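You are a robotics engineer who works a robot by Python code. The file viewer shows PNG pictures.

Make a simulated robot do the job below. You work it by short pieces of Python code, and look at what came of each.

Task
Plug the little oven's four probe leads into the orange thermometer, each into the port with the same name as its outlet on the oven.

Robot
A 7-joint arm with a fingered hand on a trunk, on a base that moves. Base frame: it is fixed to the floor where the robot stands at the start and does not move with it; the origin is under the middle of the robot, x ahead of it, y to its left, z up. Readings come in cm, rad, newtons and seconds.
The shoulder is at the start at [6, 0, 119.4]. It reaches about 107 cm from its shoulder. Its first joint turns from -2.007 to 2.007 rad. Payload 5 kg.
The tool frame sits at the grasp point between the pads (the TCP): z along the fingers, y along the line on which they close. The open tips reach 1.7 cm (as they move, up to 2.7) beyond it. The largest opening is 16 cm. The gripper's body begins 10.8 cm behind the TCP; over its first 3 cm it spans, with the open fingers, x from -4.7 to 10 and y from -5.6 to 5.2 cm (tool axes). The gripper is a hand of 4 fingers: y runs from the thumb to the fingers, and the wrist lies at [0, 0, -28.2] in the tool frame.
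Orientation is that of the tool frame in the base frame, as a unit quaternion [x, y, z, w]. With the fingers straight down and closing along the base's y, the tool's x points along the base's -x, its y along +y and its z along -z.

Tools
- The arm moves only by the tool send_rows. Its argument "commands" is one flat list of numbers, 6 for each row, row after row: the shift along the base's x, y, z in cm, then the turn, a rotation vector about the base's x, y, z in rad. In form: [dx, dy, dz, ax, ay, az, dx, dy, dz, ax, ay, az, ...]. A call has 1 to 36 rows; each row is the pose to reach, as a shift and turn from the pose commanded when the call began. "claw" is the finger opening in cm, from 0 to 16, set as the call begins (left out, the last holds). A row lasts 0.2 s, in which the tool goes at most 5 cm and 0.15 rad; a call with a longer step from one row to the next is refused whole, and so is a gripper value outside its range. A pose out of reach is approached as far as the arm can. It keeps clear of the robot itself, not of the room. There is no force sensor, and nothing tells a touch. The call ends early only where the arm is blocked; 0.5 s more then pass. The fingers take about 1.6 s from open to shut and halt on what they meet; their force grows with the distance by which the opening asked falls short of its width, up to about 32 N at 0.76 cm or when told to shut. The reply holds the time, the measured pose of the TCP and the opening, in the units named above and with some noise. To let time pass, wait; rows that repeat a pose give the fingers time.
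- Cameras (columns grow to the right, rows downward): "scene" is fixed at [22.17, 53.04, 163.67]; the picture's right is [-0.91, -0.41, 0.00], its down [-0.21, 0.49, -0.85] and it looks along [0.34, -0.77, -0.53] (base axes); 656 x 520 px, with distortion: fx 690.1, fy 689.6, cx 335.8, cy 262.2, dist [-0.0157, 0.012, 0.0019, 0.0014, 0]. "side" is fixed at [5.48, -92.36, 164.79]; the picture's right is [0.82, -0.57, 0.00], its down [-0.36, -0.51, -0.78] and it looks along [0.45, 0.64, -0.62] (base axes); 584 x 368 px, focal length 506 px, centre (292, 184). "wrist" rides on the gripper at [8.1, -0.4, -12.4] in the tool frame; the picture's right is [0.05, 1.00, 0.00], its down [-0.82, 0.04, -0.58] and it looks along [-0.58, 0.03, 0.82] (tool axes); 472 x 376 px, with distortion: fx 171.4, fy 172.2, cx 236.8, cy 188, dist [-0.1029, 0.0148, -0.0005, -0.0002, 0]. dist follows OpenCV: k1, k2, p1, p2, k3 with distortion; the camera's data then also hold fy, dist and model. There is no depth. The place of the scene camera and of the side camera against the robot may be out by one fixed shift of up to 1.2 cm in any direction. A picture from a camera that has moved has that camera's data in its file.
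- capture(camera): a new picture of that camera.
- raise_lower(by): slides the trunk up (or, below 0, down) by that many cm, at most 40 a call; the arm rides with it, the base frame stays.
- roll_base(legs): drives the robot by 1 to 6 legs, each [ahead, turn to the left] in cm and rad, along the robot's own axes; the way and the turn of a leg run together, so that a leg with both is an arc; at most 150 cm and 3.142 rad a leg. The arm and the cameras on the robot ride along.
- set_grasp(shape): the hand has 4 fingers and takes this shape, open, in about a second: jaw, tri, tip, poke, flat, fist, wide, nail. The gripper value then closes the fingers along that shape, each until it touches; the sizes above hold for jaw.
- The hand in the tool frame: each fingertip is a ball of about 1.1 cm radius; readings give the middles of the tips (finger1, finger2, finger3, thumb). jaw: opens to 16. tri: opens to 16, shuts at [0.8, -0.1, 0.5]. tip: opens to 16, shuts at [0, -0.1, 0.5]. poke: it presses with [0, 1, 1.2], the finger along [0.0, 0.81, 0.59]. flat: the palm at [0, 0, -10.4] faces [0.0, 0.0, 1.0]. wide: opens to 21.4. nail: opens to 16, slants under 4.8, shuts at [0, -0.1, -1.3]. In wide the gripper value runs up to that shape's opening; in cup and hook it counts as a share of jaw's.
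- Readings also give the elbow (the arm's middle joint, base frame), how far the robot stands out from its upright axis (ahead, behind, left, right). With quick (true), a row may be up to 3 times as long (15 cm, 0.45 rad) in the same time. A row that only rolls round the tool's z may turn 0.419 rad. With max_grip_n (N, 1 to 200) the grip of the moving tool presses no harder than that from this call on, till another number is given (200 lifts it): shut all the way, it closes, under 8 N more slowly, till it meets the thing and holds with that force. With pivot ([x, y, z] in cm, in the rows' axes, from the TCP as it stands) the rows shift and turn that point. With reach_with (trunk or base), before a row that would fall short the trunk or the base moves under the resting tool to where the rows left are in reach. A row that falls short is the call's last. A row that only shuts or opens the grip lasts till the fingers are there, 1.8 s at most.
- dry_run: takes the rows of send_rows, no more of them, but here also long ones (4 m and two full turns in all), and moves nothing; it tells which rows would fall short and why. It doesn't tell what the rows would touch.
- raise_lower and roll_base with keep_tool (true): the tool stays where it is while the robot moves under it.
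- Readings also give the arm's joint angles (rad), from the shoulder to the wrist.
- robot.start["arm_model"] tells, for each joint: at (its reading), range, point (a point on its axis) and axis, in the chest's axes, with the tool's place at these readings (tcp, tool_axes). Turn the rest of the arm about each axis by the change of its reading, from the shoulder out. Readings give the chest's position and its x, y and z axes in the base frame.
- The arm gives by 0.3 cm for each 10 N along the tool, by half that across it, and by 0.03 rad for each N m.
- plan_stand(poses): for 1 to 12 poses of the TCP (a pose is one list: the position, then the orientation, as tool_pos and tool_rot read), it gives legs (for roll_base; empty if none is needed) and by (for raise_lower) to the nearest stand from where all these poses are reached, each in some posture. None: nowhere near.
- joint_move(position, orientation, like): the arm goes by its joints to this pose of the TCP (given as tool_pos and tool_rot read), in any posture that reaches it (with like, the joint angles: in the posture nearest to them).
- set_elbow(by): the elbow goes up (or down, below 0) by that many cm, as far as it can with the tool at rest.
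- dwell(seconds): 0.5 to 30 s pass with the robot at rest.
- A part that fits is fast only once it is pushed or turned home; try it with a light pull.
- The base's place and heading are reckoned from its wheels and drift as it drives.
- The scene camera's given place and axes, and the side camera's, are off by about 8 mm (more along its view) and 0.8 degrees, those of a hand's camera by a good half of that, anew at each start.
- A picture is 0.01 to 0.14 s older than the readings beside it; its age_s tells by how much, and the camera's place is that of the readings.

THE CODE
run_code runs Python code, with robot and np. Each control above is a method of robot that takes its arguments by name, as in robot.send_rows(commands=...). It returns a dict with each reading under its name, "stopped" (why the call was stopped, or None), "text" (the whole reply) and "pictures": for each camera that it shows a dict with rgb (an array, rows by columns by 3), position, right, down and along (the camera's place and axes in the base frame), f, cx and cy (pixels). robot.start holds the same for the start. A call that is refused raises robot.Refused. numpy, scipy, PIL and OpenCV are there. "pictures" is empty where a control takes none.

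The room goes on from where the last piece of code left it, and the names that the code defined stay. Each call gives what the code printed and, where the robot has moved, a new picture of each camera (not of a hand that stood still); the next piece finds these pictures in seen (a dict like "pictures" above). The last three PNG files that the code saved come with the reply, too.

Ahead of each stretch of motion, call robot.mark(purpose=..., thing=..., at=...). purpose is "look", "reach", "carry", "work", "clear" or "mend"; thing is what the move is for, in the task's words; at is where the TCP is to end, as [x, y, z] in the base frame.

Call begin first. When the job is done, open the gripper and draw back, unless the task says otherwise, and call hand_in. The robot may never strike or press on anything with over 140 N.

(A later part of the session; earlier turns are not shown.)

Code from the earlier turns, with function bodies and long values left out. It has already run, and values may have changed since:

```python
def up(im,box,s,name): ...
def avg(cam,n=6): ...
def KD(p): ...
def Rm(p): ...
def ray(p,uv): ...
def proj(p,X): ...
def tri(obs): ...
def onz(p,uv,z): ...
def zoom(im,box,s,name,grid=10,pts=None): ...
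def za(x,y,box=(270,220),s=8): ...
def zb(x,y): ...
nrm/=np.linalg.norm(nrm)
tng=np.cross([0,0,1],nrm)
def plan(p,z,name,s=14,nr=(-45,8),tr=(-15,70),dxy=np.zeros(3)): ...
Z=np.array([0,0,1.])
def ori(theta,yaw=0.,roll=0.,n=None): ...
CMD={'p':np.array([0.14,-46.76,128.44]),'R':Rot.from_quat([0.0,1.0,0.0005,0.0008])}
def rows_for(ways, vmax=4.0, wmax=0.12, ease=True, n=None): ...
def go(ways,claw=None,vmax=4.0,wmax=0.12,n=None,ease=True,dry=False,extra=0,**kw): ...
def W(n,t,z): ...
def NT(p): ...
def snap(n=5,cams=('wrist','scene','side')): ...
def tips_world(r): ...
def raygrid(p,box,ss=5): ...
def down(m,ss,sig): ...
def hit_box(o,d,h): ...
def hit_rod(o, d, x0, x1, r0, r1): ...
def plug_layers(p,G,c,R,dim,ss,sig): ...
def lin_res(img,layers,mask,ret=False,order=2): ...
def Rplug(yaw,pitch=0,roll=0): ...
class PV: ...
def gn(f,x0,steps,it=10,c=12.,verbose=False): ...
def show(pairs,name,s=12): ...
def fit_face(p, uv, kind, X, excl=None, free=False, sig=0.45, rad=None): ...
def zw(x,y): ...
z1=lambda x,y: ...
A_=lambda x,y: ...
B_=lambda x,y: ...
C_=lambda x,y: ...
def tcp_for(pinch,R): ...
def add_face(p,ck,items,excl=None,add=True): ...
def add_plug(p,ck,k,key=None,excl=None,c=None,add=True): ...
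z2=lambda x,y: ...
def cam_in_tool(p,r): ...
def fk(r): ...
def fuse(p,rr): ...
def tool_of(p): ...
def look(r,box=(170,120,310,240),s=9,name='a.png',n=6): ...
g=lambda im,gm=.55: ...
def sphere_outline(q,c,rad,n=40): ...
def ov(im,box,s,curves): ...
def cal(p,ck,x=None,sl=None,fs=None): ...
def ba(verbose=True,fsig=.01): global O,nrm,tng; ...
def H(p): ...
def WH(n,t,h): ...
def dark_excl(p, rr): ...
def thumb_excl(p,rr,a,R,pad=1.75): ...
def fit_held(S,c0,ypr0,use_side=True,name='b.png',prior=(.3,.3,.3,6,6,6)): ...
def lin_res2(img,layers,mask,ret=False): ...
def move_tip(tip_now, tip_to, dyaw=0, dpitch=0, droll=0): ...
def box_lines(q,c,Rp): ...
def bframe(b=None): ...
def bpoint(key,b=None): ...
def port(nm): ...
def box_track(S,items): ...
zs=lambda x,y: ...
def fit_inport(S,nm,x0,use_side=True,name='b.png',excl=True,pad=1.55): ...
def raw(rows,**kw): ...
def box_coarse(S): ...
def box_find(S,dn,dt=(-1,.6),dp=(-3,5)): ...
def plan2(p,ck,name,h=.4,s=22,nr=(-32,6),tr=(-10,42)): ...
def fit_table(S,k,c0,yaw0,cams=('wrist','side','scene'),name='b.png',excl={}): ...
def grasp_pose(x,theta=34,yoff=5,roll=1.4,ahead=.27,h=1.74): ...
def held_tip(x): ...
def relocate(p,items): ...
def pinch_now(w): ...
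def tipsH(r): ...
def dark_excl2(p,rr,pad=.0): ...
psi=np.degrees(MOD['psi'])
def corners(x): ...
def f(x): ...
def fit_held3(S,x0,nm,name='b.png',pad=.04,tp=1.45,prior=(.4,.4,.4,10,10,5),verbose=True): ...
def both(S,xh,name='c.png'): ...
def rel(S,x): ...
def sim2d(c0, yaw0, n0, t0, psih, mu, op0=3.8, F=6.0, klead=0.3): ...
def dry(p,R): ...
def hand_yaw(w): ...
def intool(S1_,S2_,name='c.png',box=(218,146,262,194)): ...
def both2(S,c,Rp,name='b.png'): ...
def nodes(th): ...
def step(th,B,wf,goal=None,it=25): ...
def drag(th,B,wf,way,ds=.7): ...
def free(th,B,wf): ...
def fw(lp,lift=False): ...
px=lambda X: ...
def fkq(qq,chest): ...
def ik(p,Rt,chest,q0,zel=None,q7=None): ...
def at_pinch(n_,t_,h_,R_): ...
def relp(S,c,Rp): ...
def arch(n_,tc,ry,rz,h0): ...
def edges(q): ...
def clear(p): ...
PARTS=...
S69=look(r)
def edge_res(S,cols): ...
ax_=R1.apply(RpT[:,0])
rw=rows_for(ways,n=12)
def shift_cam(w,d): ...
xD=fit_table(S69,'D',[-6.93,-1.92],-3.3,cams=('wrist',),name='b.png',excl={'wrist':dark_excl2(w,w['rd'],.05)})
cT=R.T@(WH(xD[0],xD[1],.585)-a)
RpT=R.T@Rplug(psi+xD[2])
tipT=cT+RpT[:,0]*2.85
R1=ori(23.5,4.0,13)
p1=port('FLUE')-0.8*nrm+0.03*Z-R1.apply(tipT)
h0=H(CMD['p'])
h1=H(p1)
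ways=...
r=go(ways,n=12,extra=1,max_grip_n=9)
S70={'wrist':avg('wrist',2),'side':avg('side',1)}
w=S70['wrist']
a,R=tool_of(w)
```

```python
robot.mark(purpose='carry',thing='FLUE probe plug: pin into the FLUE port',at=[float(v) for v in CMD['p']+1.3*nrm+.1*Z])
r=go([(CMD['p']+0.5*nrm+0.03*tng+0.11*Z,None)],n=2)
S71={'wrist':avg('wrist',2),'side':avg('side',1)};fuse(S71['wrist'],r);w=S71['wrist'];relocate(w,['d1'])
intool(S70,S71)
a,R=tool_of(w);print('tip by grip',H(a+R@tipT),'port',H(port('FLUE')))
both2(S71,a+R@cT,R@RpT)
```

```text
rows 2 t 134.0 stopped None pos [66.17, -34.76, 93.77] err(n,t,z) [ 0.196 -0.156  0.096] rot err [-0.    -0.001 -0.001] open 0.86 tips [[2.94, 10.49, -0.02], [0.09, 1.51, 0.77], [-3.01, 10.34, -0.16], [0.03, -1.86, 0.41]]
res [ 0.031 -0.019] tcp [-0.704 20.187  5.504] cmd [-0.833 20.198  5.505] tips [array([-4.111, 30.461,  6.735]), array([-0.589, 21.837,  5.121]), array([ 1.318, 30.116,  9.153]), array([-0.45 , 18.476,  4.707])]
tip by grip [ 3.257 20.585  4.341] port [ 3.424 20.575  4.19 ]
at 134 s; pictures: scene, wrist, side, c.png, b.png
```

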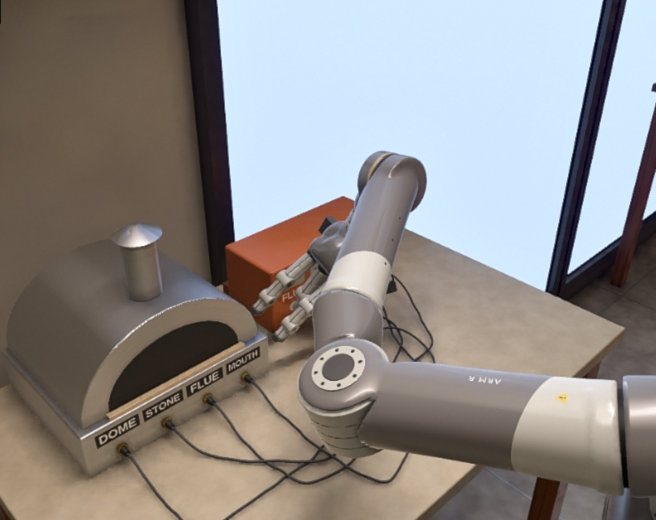

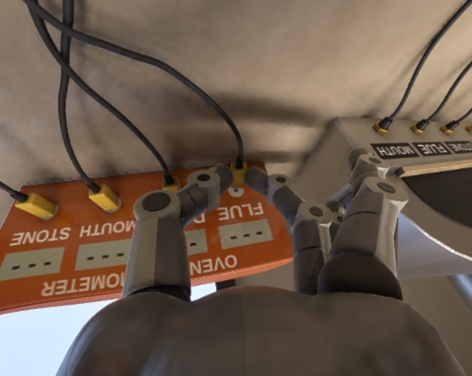

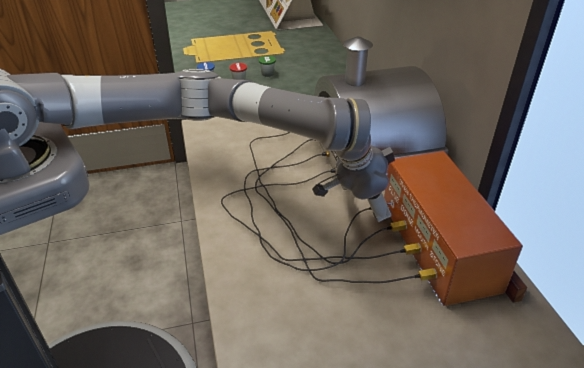

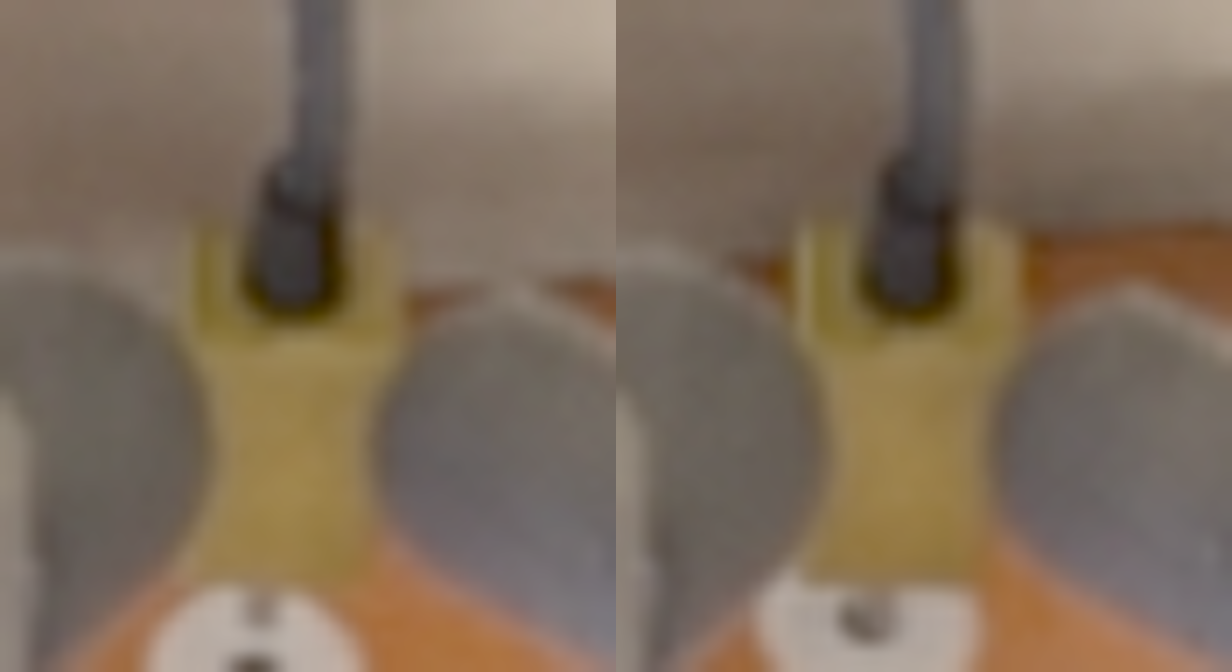

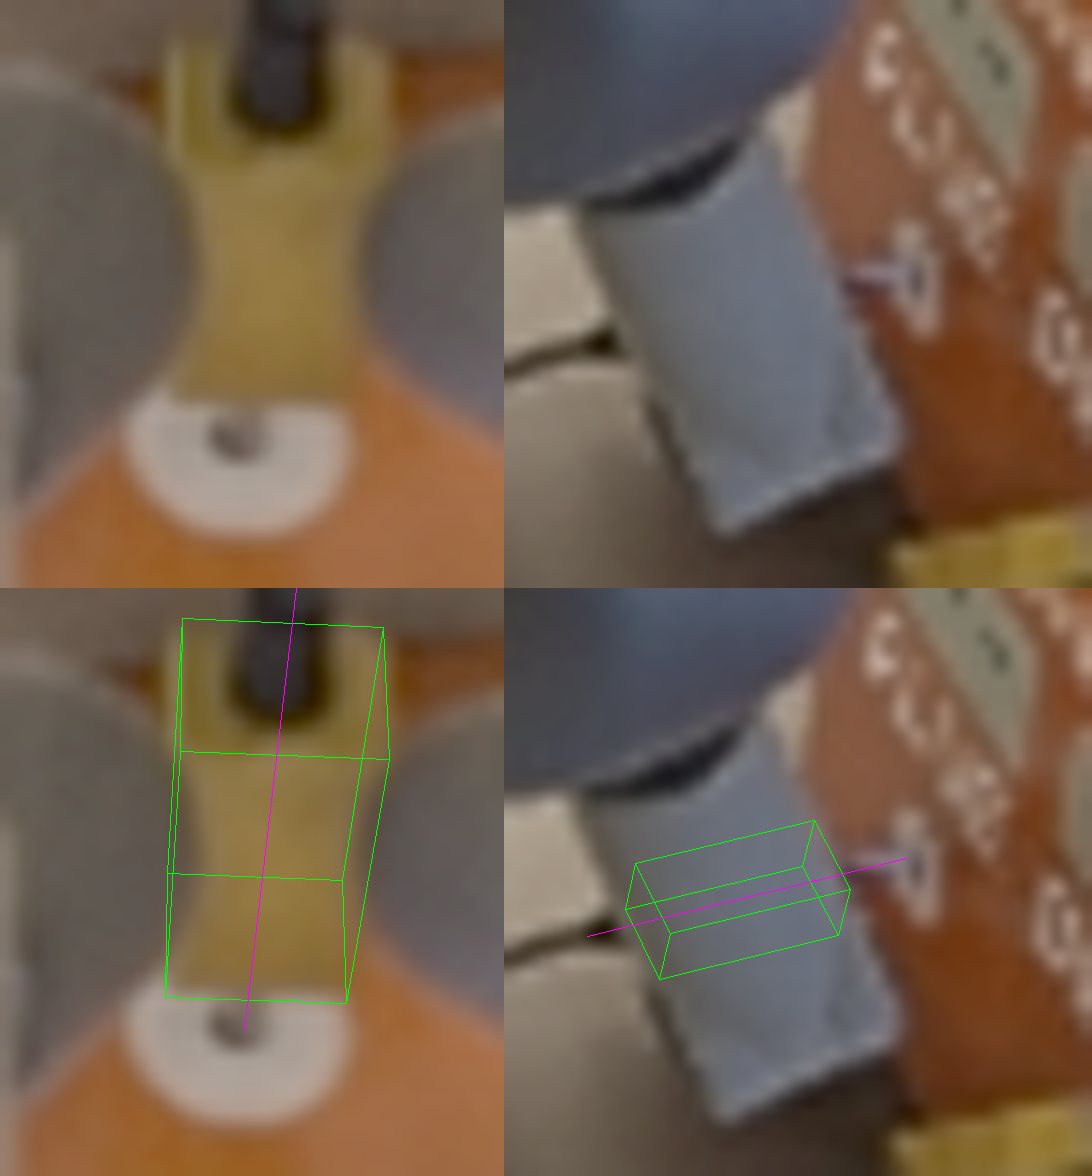

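```python
rows=[np.r_[dn*nrm-0.03*tng-0.09*Z,0,0,0] for dn in (.05,.3,.57,.82,.82)]
r=raw(rows)
S72={'wrist':avg('wrist',2),'side':avg('side',1)};fuse(S72['wrist'],r);w=S72['wrist'];relocate(w,['d1'])
intool(S71,S72)
a,R=tool_of(w);print('tip by grip',H(a+R@tipT),'port',H(port('FLUE')))
both2(S72,a+R@cT,R@RpT)
for f_,rad in PARTS['open']: print(H(a+R@np.array(f_)).round(1),{k:round(v-rad,2) for k,v in clear(H(a+R@np.array(f_))).items()})
```

```text
t 135.5 None err [-0.096 -0.108  0.286] open 0.85 [[3.02, 10.22, 0.12], [0.09, 1.51, 0.77], [-3.0, 10.13, 0.13], [0.03, -1.86, 0.41]]
res [ 0.021 -0.019] tcp [-0.071 20.106  5.598] cmd [-0.013 20.168  5.415] tips [array([-3.478, 30.154,  6.602]), array([ 0.044, 21.755,  5.213]), array([ 2.073, 29.903,  8.921]), array([ 0.182, 18.393,  4.803])]
tip by grip [ 3.889 20.502  4.43 ] port [ 3.424 20.575  4.19 ]
[-4.2 32.   8.5] {'oven': np.float64(0.48), 'box': np.float64(9.23), 'dome': np.float64(17.25)}
[ 1.3 31.8 10.9] {'oven': np.float64(0.97), 'box': np.float64(5.99), 'dome': np.float64(17.36)}
[-5.1 30.5 10.5] {'oven': np.float64(2.77), 'box': np.float64(8.75), 'dome': np.float64(16.29)}
[ 0.4 30.3 12.8] {'oven': np.float64(2.72), 'box': np.float64(4.7), 'dome': np.float64(16.48)}
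[-0.3 15.4  5.8] {'oven': np.float64(15.57), 'box': np.float64(2.28), 'dome': np.float64(-0.03)}
[-1.2 13.5  7.8] {'oven': np.float64(17.39), 'box': np.float64(3.04), 'dome': np.float64(1.47)}
at 135 s; pictures: scene, wrist, side, c.png, b.png
```

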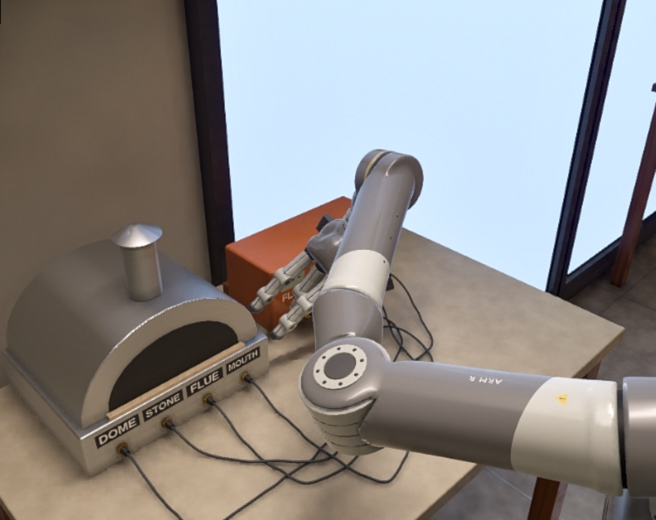

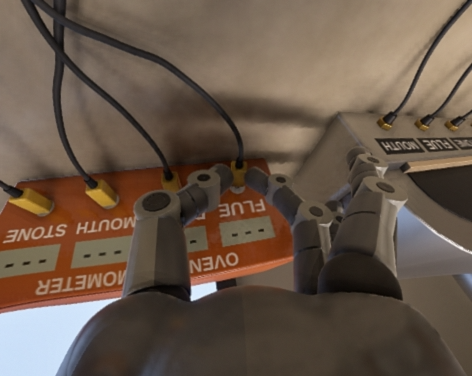

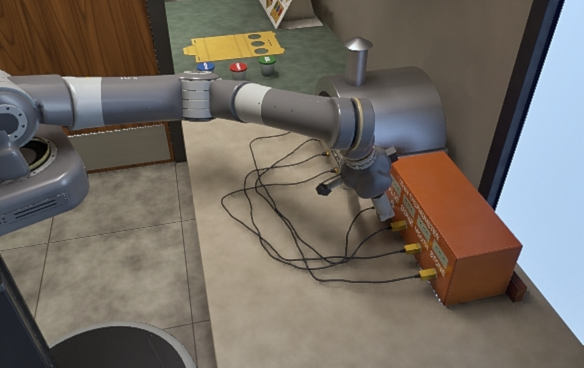

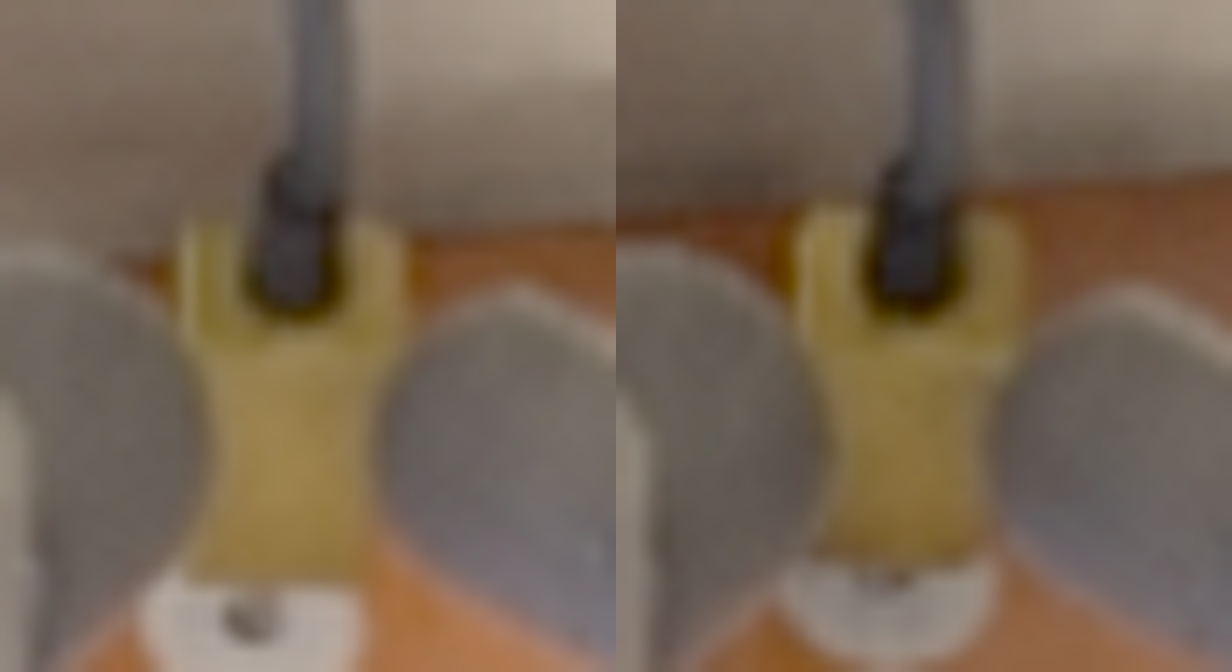

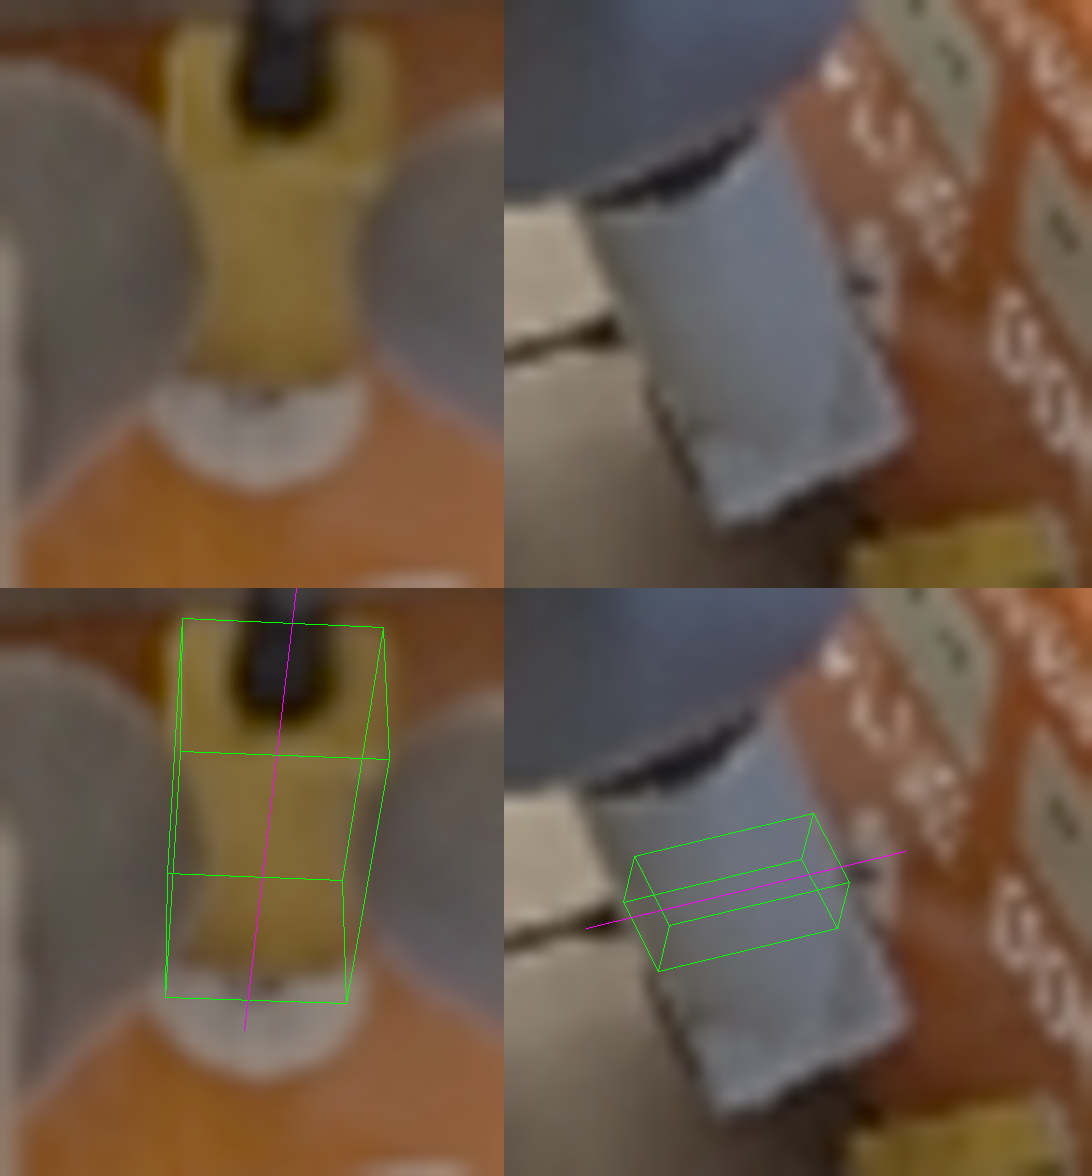

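```python
PINCH=np.array([0,0,.48])
R1=ori(31,6.5,13.5);p1=tcp_for(WH(-0.5,20.2,4.95),R1);print(H(p1),H(CMD['p']))
robot.mark(purpose='reach',thing='FLUE probe plug, by its tail',at=[float(v) for v in WH(-0.9,20.2,4.15)])
d_=np.r_[p1-CMD['p'],(R1*CMD['R'].inv()).as_rotvec()]
r=raw([np.r_[-0.08*nrm,0,0,0],np.r_[-0.14*nrm,0,0,0],d_*.35,d_*.8,d_],claw=2.5)
S73=look(r);w=S73['wrist'];relocate(w,['d1','d4'])
c,Rp,x=fit_inport(S73,'FLUE',[1.0,4,6,10]);relp(S73,c,Rp);print(r['elbow'],r['joint angles'])
```

```text
[-0.735 20.077  5.35 ] [-0.013 20.168  5.415]
t 137.7 None err [-0.025 -0.049  0.101] open 2.3 [[3.04, 12.64, -1.66], [-0.05, 2.27, 0.73], [-2.94, 12.54, -1.41], [-0.04, -2.55, 0.39]]
Traceback (most recent call last):
  File "code11", line 21, in fit_face
    x,e=gn(lambda x:lin_res(img,lay(x),mask,order=1),x0,[.04]*len(x0),it=8)
        ~~^^^^^^^^^^^^^^^^^^^^^^^^^^^^^^^^^^^^^^^^^^^^^^^^^^^^^^^^^^^^^^^^^
  File "code9", line 62, in gn
    r=f(x)
  File "code11", line 21, in <lambda>
    x,e=gn(lambda x:lin_res(img,lay(x),mask,order=1),x0,[.04]*len(x0),it=8)
                    ~~~~~~~^^^^^^^^^^^^^^^^^^^^^^^^^
  File "code9", line 39, in lin_res
    B=[bg,bg*xx,bg*yy]+([bg*xx*xx,bg*yy*yy,bg*xx*yy] if order==2 else [])
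          ~~^~~
ValueError: operands could not be broadcast together with shapes (51,87) (51,0)
at 138 s; pictures: scene, wrist, side, a.png
```

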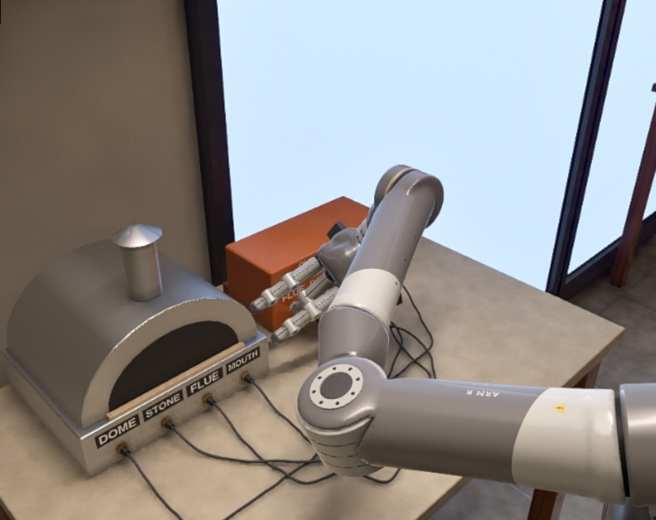

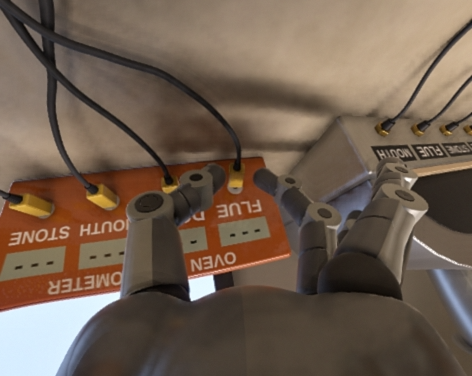

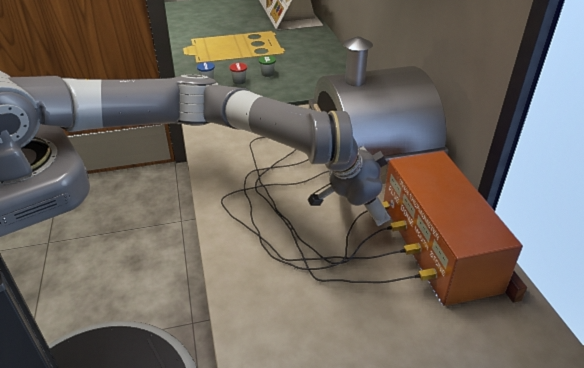

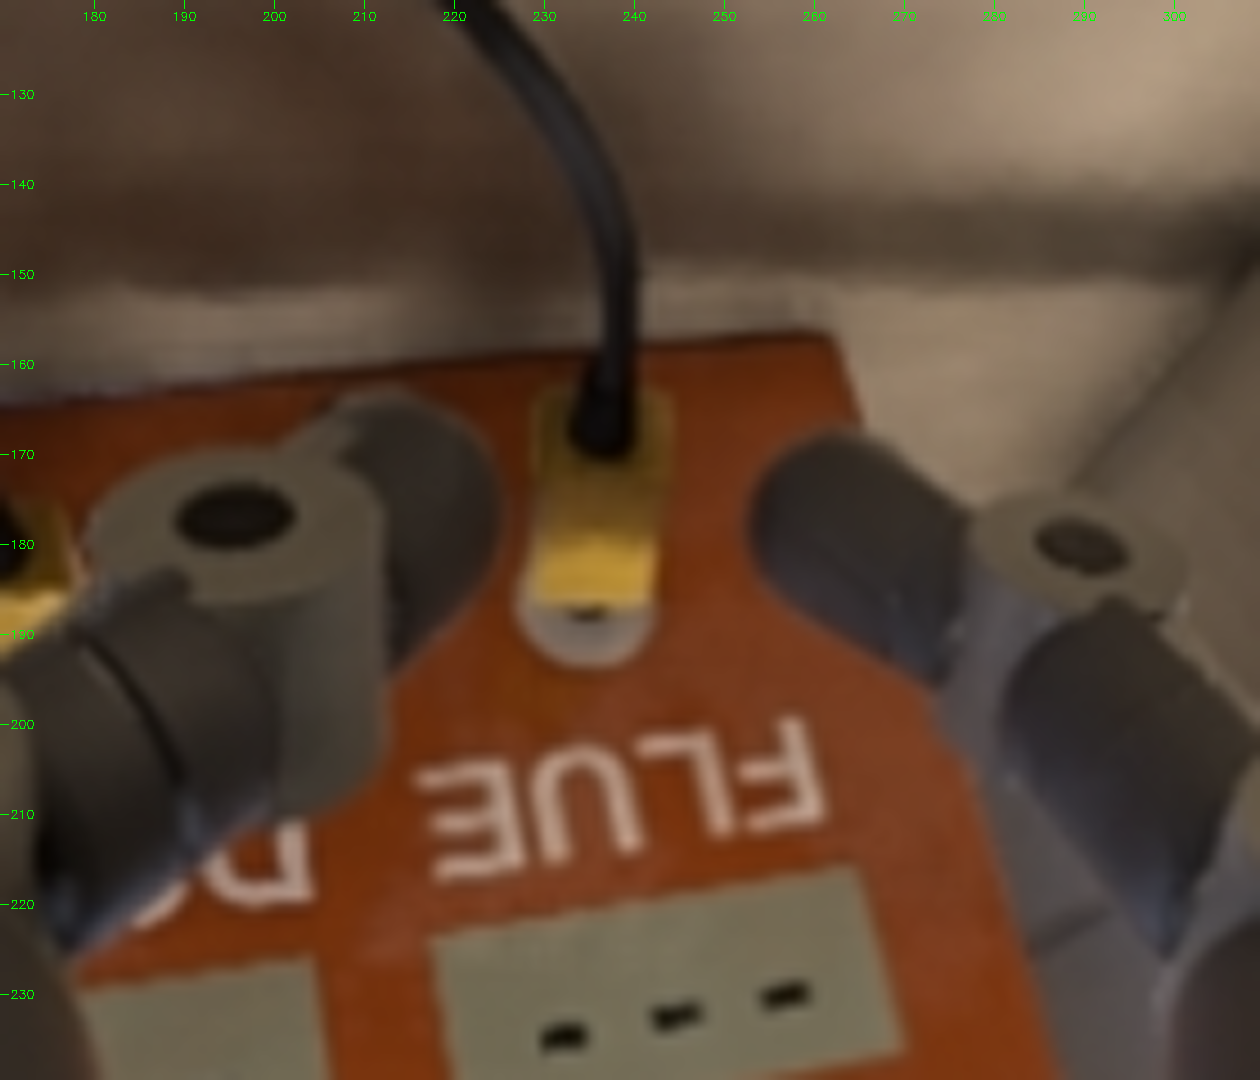

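```python
w['slack']=np.zeros(6);relocate(w,['d1'])
c,Rp,x=fit_inport(S73,'FLUE',[1.0,4,6,10]);relp(S73,c,Rp);print(r['elbow'],r['joint angles'])
```

```text
res [0.015 0.014] tcp [-0.772 20.123  5.392] cmd [-0.735 20.077  5.35 ] tips [array([-5.616, 31.977,  8.183]), array([-0.627, 22.502,  5.329]), array([-0.296, 31.83 , 10.923]), array([-0.266, 17.756,  4.498])]
gap,yaw,pitch,roll,dt,dz [ 1.08   5.929  2.452 11.545 -0.005 -0.052] centre [ 0.86  20.308  4.028] rear [-0.631 20.156  3.964] rms 8.4
  ball 1 ahead of rear 0.2 gap 0.83 above axis 0.95
  ball 3 ahead of rear 0.12 gap 0.33 above axis 0.96
[43.19, 1.63, 109.37] [-0.143, 1.868, -1.773, 1.688, 1.655, 2.222, 2.887]
at 138 s; pictures: b.png
```

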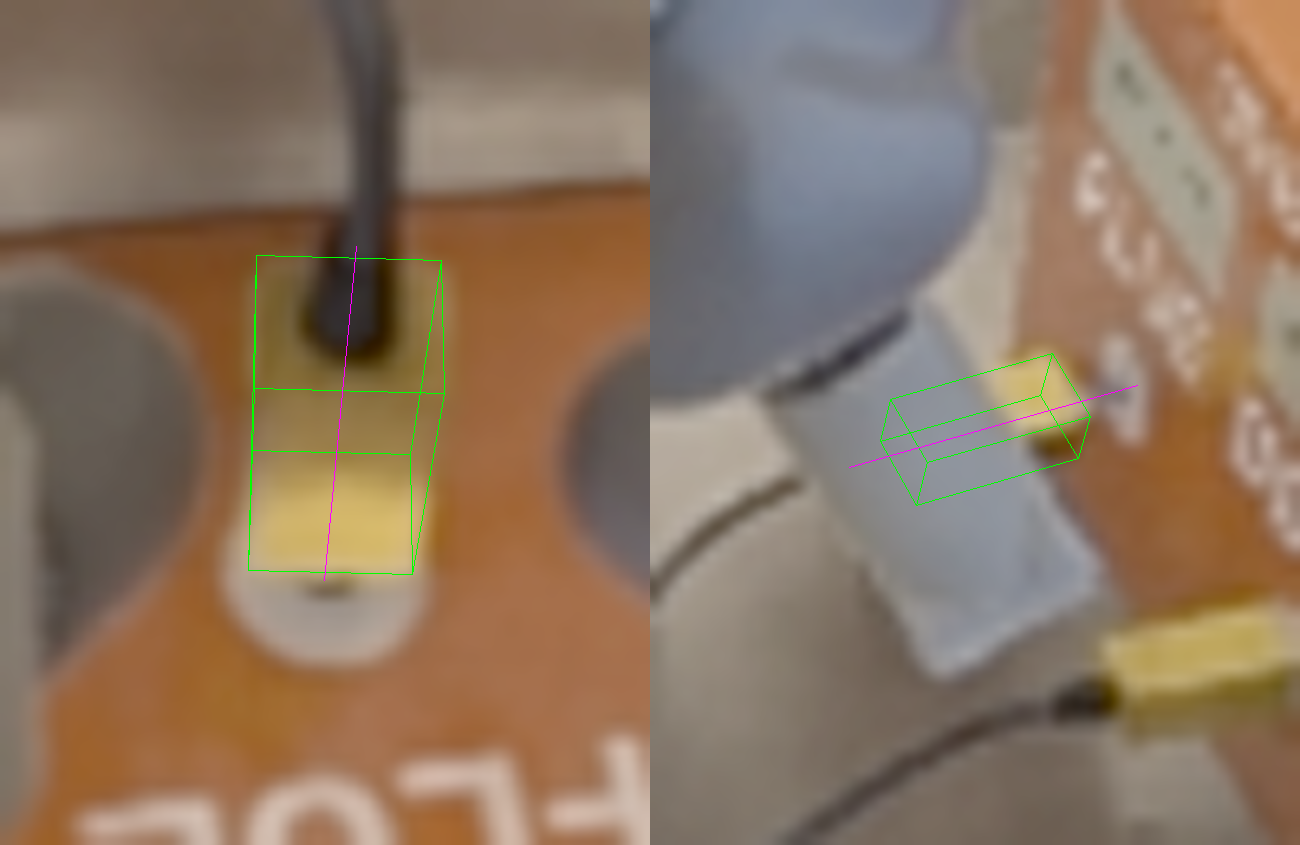

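```python
rear=c-Rp[:,0]*1.5;R1=ori(43,11.5,13)
p1=tcp_for(rear+0.1*Rp[:,0],R1)+0.06*tng+0.03*Z;print(H(p1))
r=go([(p1,R1)],claw=2.1,n=4,extra=1)
S74=look(r);w=S74['wrist'];relocate(w,['d1'])
c,Rp,x=fit_inport(S74,'FLUE',x[:4],pad=1.9);relp(S74,c,Rp);print(r['elbow'],r['joint angles'])
```

```text
[-0.837 20.084  4.34 ]
rows 5 t 138.9 stopped None pos [66.02, -34.67, 92.46] err(n,t,z) [ 0.027 -0.011 -0.049] rot err [-0.003  0.001 -0.001] open 2.03 tips [[2.97, 12.46, -1.54], [0.01, 2.04, 0.66], [-2.94, 12.54, -1.41], [0.01, -2.3, 0.44]]
res [0.03  0.023] tcp [-0.84  20.143  4.443] cmd [-0.837 20.084  4.34 ] tips [array([-6.446, 31.606,  6.342]), array([-0.822, 22.287,  4.419]), array([-1.961, 31.7  , 10.194]), array([-0.123, 18.075,  3.61 ])]
gap,yaw,pitch,roll,dt,dz [ 1.104  4.37   4.729 10.84  -0.069  0.051] centre [ 0.835 20.312  4.026] rear [-0.655 20.201  3.903] rms 9.6
  ball 1 ahead of rear 0.0 gap 0.43 above axis 0.17
  ball 3 ahead of rear 0.34 gap 0.24 above axis 0.11
[42.57, 2.76, 107.21] [-0.185, 1.918, -1.672, 1.805, 1.922, 2.171, 2.775]
at 139 s; pictures: scene, wrist, side, a.png, b.png
```

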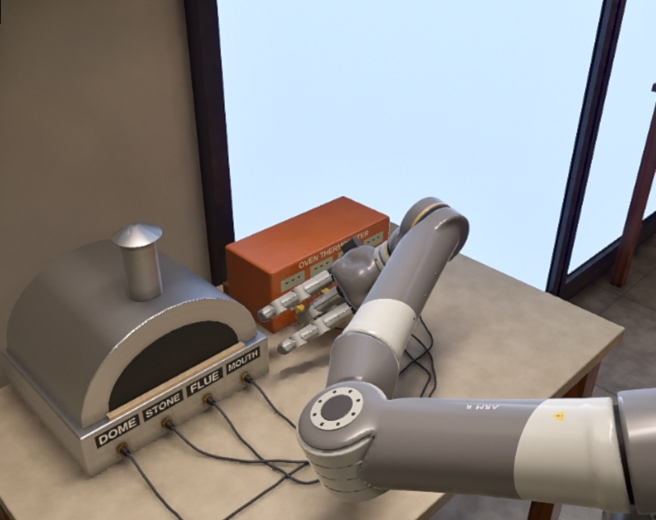

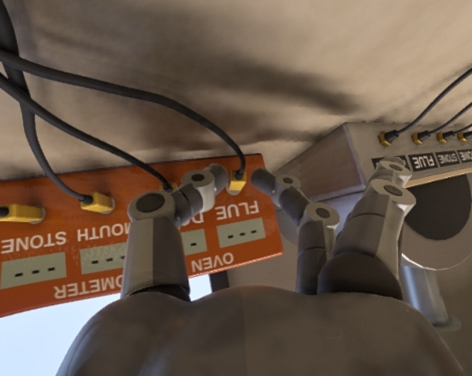

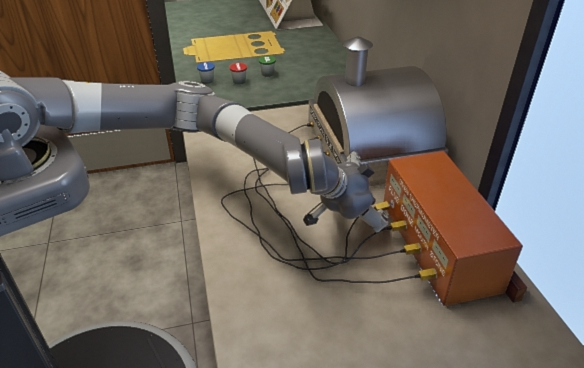

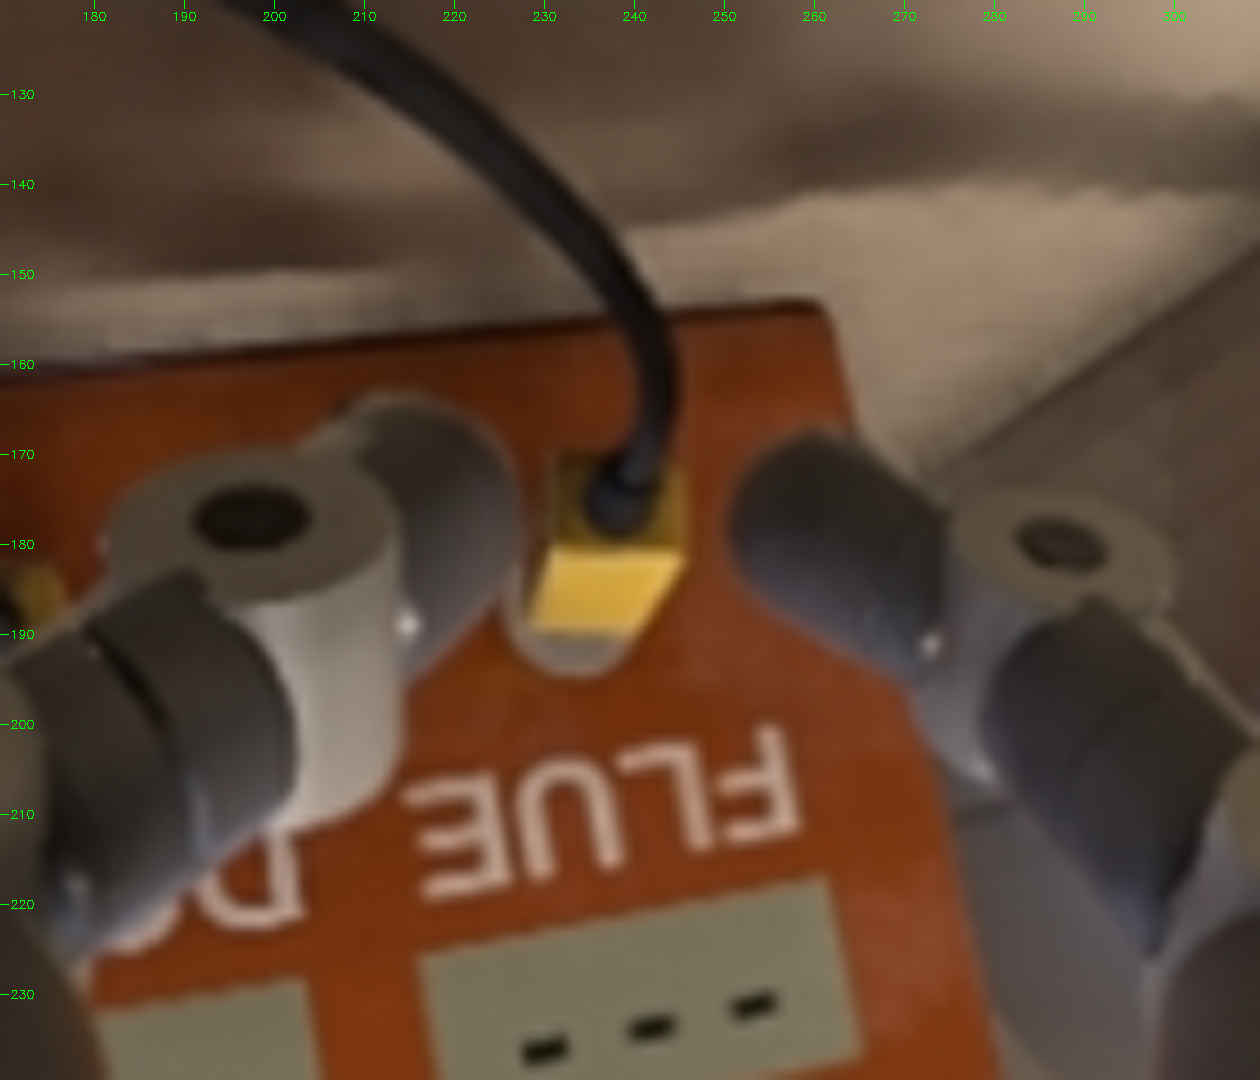

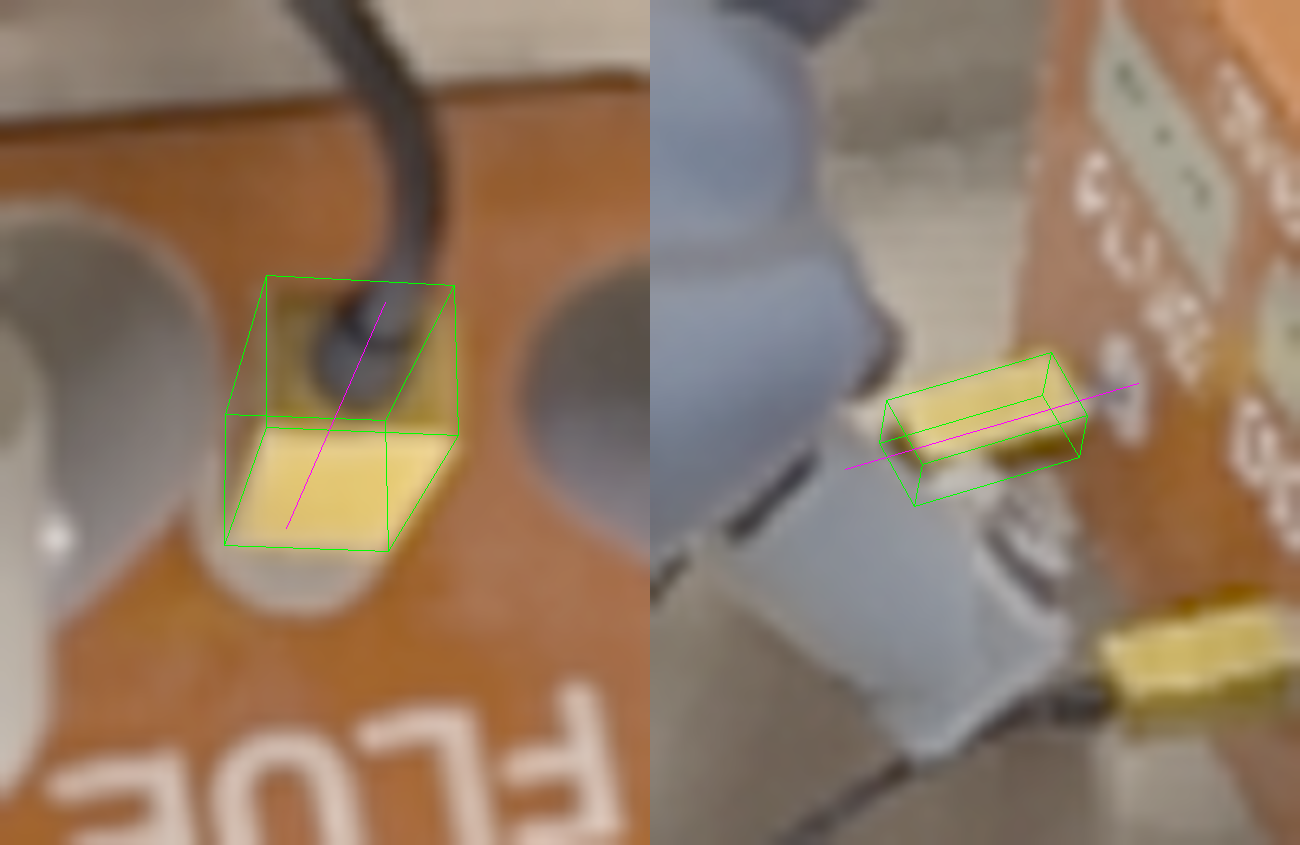

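```python
print(H(CMD['p']), x)
```

```text
[-0.837 20.084  4.34 ] [ 1.104  4.37   4.729 10.84  -0.069  0.051]
at 139 s; pictures: none, as the robot has not moved
```

```python
p=CMD['p']-0.07*tng-0.13*Z+0.02*nrm
robot.mark(purpose='reach',thing='FLUE probe plug',at=[float(v) for v in p])
r=go([(p,None)],claw=0,max_grip_n=24,n=1,extra=3)
S75=look(r); relocate(S75['wrist'],['d1']); c,Rp,x=fit_inport(S75,'FLUE',x[:4]); relp(S75,c,Rp); print(x)
```

```text
rows 4 t 140.1 stopped None pos [65.99, -34.85, 92.45] err(n,t,z) [ 0.043 -0.12   0.071] rot err [-0.002  0.001  0.001] open 1.07 tips [[2.99, 10.85, -0.22], [-0.08, 1.47, 0.63], [-3.05, 11.29, -0.53], [0.01, -1.7, 0.23]]
res [ 0.03  -0.012] tcp [-0.767 20.095  4.272] cmd [-0.817 20.014  4.21 ] tips [array([-5.233, 30.411,  4.853]), array([-0.59 , 21.685,  4.202]), array([-1.002, 30.718,  9.186]), array([-0.3  , 18.538,  3.723])]
gap,yaw,pitch,roll,dt,dz [ 1.138  4.942  4.435 14.293 -0.063  0.083] centre [ 0.803 20.29   4.069] rear [-0.687 20.164  3.953] rms 10.3
  ball 1 ahead of rear 0.16 gap -0.21 above axis -0.17
  ball 3 ahead of rear 0.35 gap -0.29 above axis 0.02
[ 1.138  4.942  4.435 14.293 -0.063  0.083]
at 140 s; pictures: scene, wrist, side, a.png, b.png
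```

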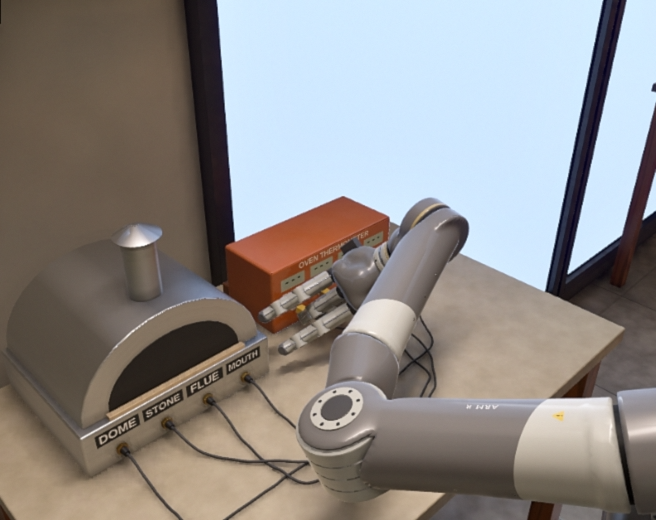

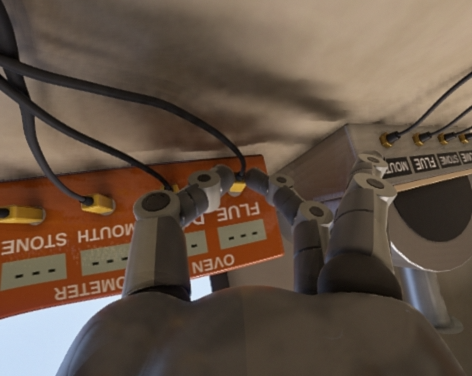

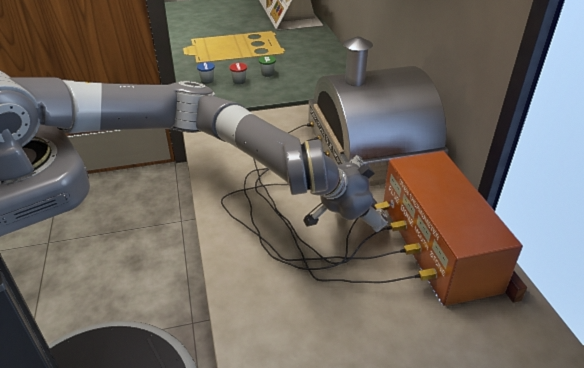

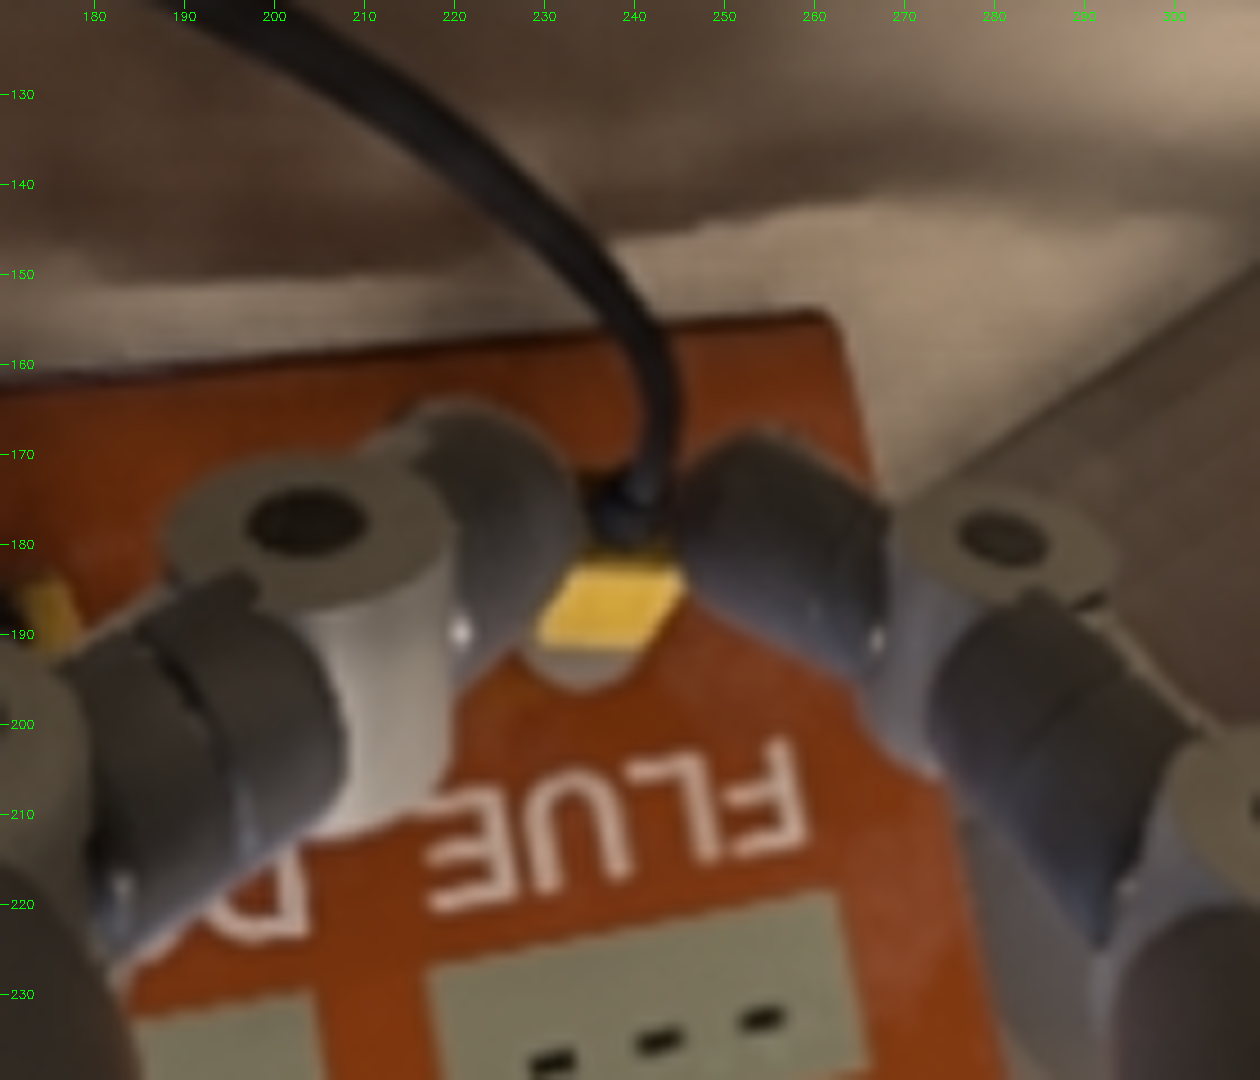

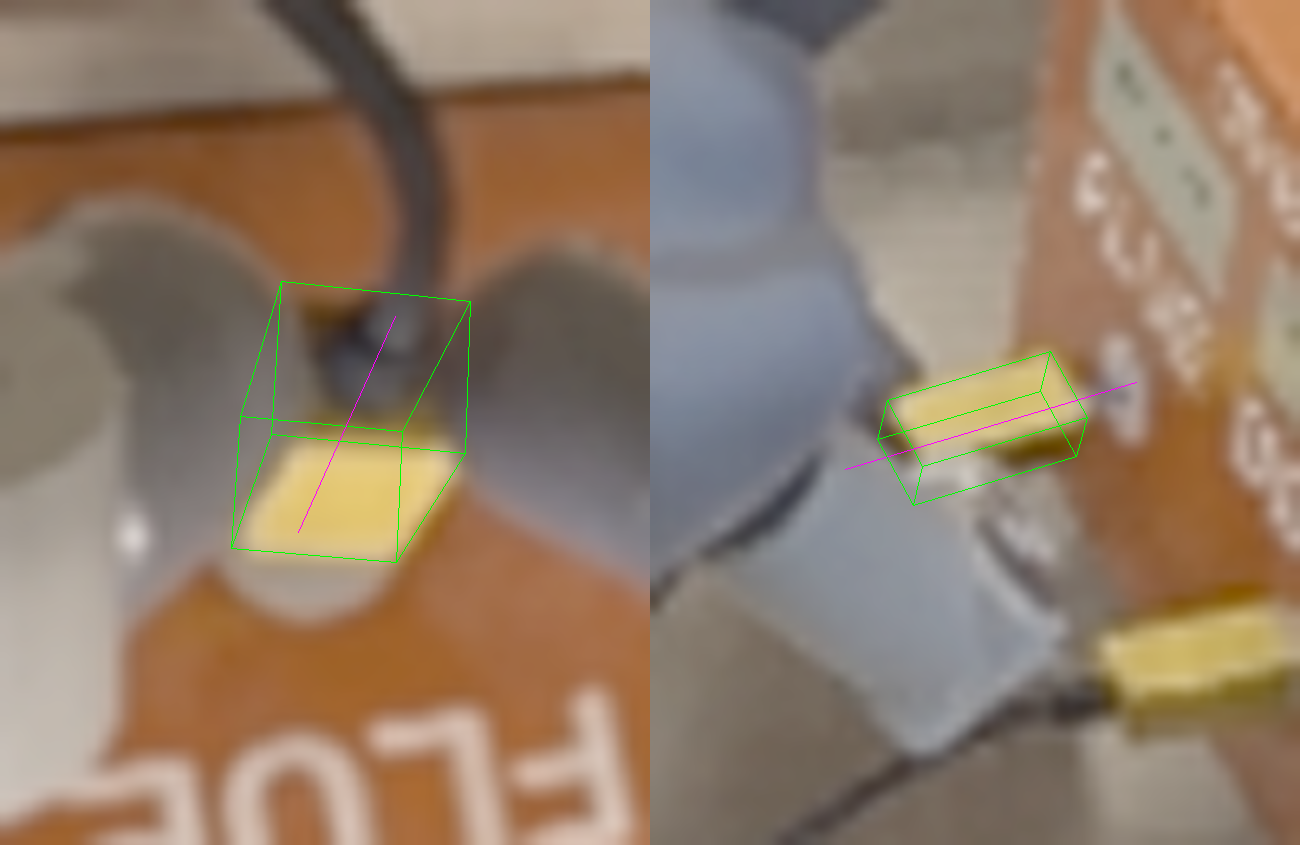

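```python
hole=c+Rp[:,0]*(1.5+x[0]); print(H(hole),H(port('FLUE')))
p1,R1=move_tip(hole,hole+0.1*nrm,dyaw=-4.2,dpitch=-4.0)
print(H(p1))
robot.mark(purpose='work',thing='FLUE probe plug into the FLUE port',at=[float(v) for v in p1+1.0*nrm])
r=go([(p1,R1)],n=3,extra=1)
S76=look(r); relocate(S76['wrist'],['d1']); c,Rp,x=fit_inport(S76,'FLUE',[1.0,0.7,0.4,12]); relp(S76,c,Rp); print(x)
```

```text
[ 3.424 20.512  4.273] [ 3.424 20.575  4.19 ]
[-0.736 20.325  4.506]
rows 4 t 141.2 stopped None pos [66.16, -34.39, 92.85] err(n,t,z) [-0.042  0.059  0.175] rot err [-0.    -0.003  0.002] open 1.07 tips [[3.04, 10.84, -0.1], [-0.08, 1.47, 0.63], [-2.98, 9.75, 0.29], [0.01, -1.7, 0.23]]
res [0.018 0.017] tcp [-0.764 20.353  4.63 ] cmd [-0.736 20.325  4.506] tips [array([-4.405, 30.977,  5.423]), array([-0.479, 21.927,  4.555]), array([ 0.691, 29.65 ,  8.562]), array([-0.446, 18.771,  4.046])]
gap,yaw,pitch,roll,dt,dz [ 1.137  1.951 -0.33  13.519 -0.022  0.076] centre [ 0.788 20.468  4.281] rear [-0.711 20.419  4.29 ] rms 9.4
  ball 1 ahead of rear 0.2 gap -0.21 above axis -0.12
  ball 3 ahead of rear 0.34 gap -0.28 above axis 0.01
[ 1.137  1.951 -0.33  13.519 -0.022  0.076]
at 141 s; pictures: scene, wrist, side, a.png, b.png
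```

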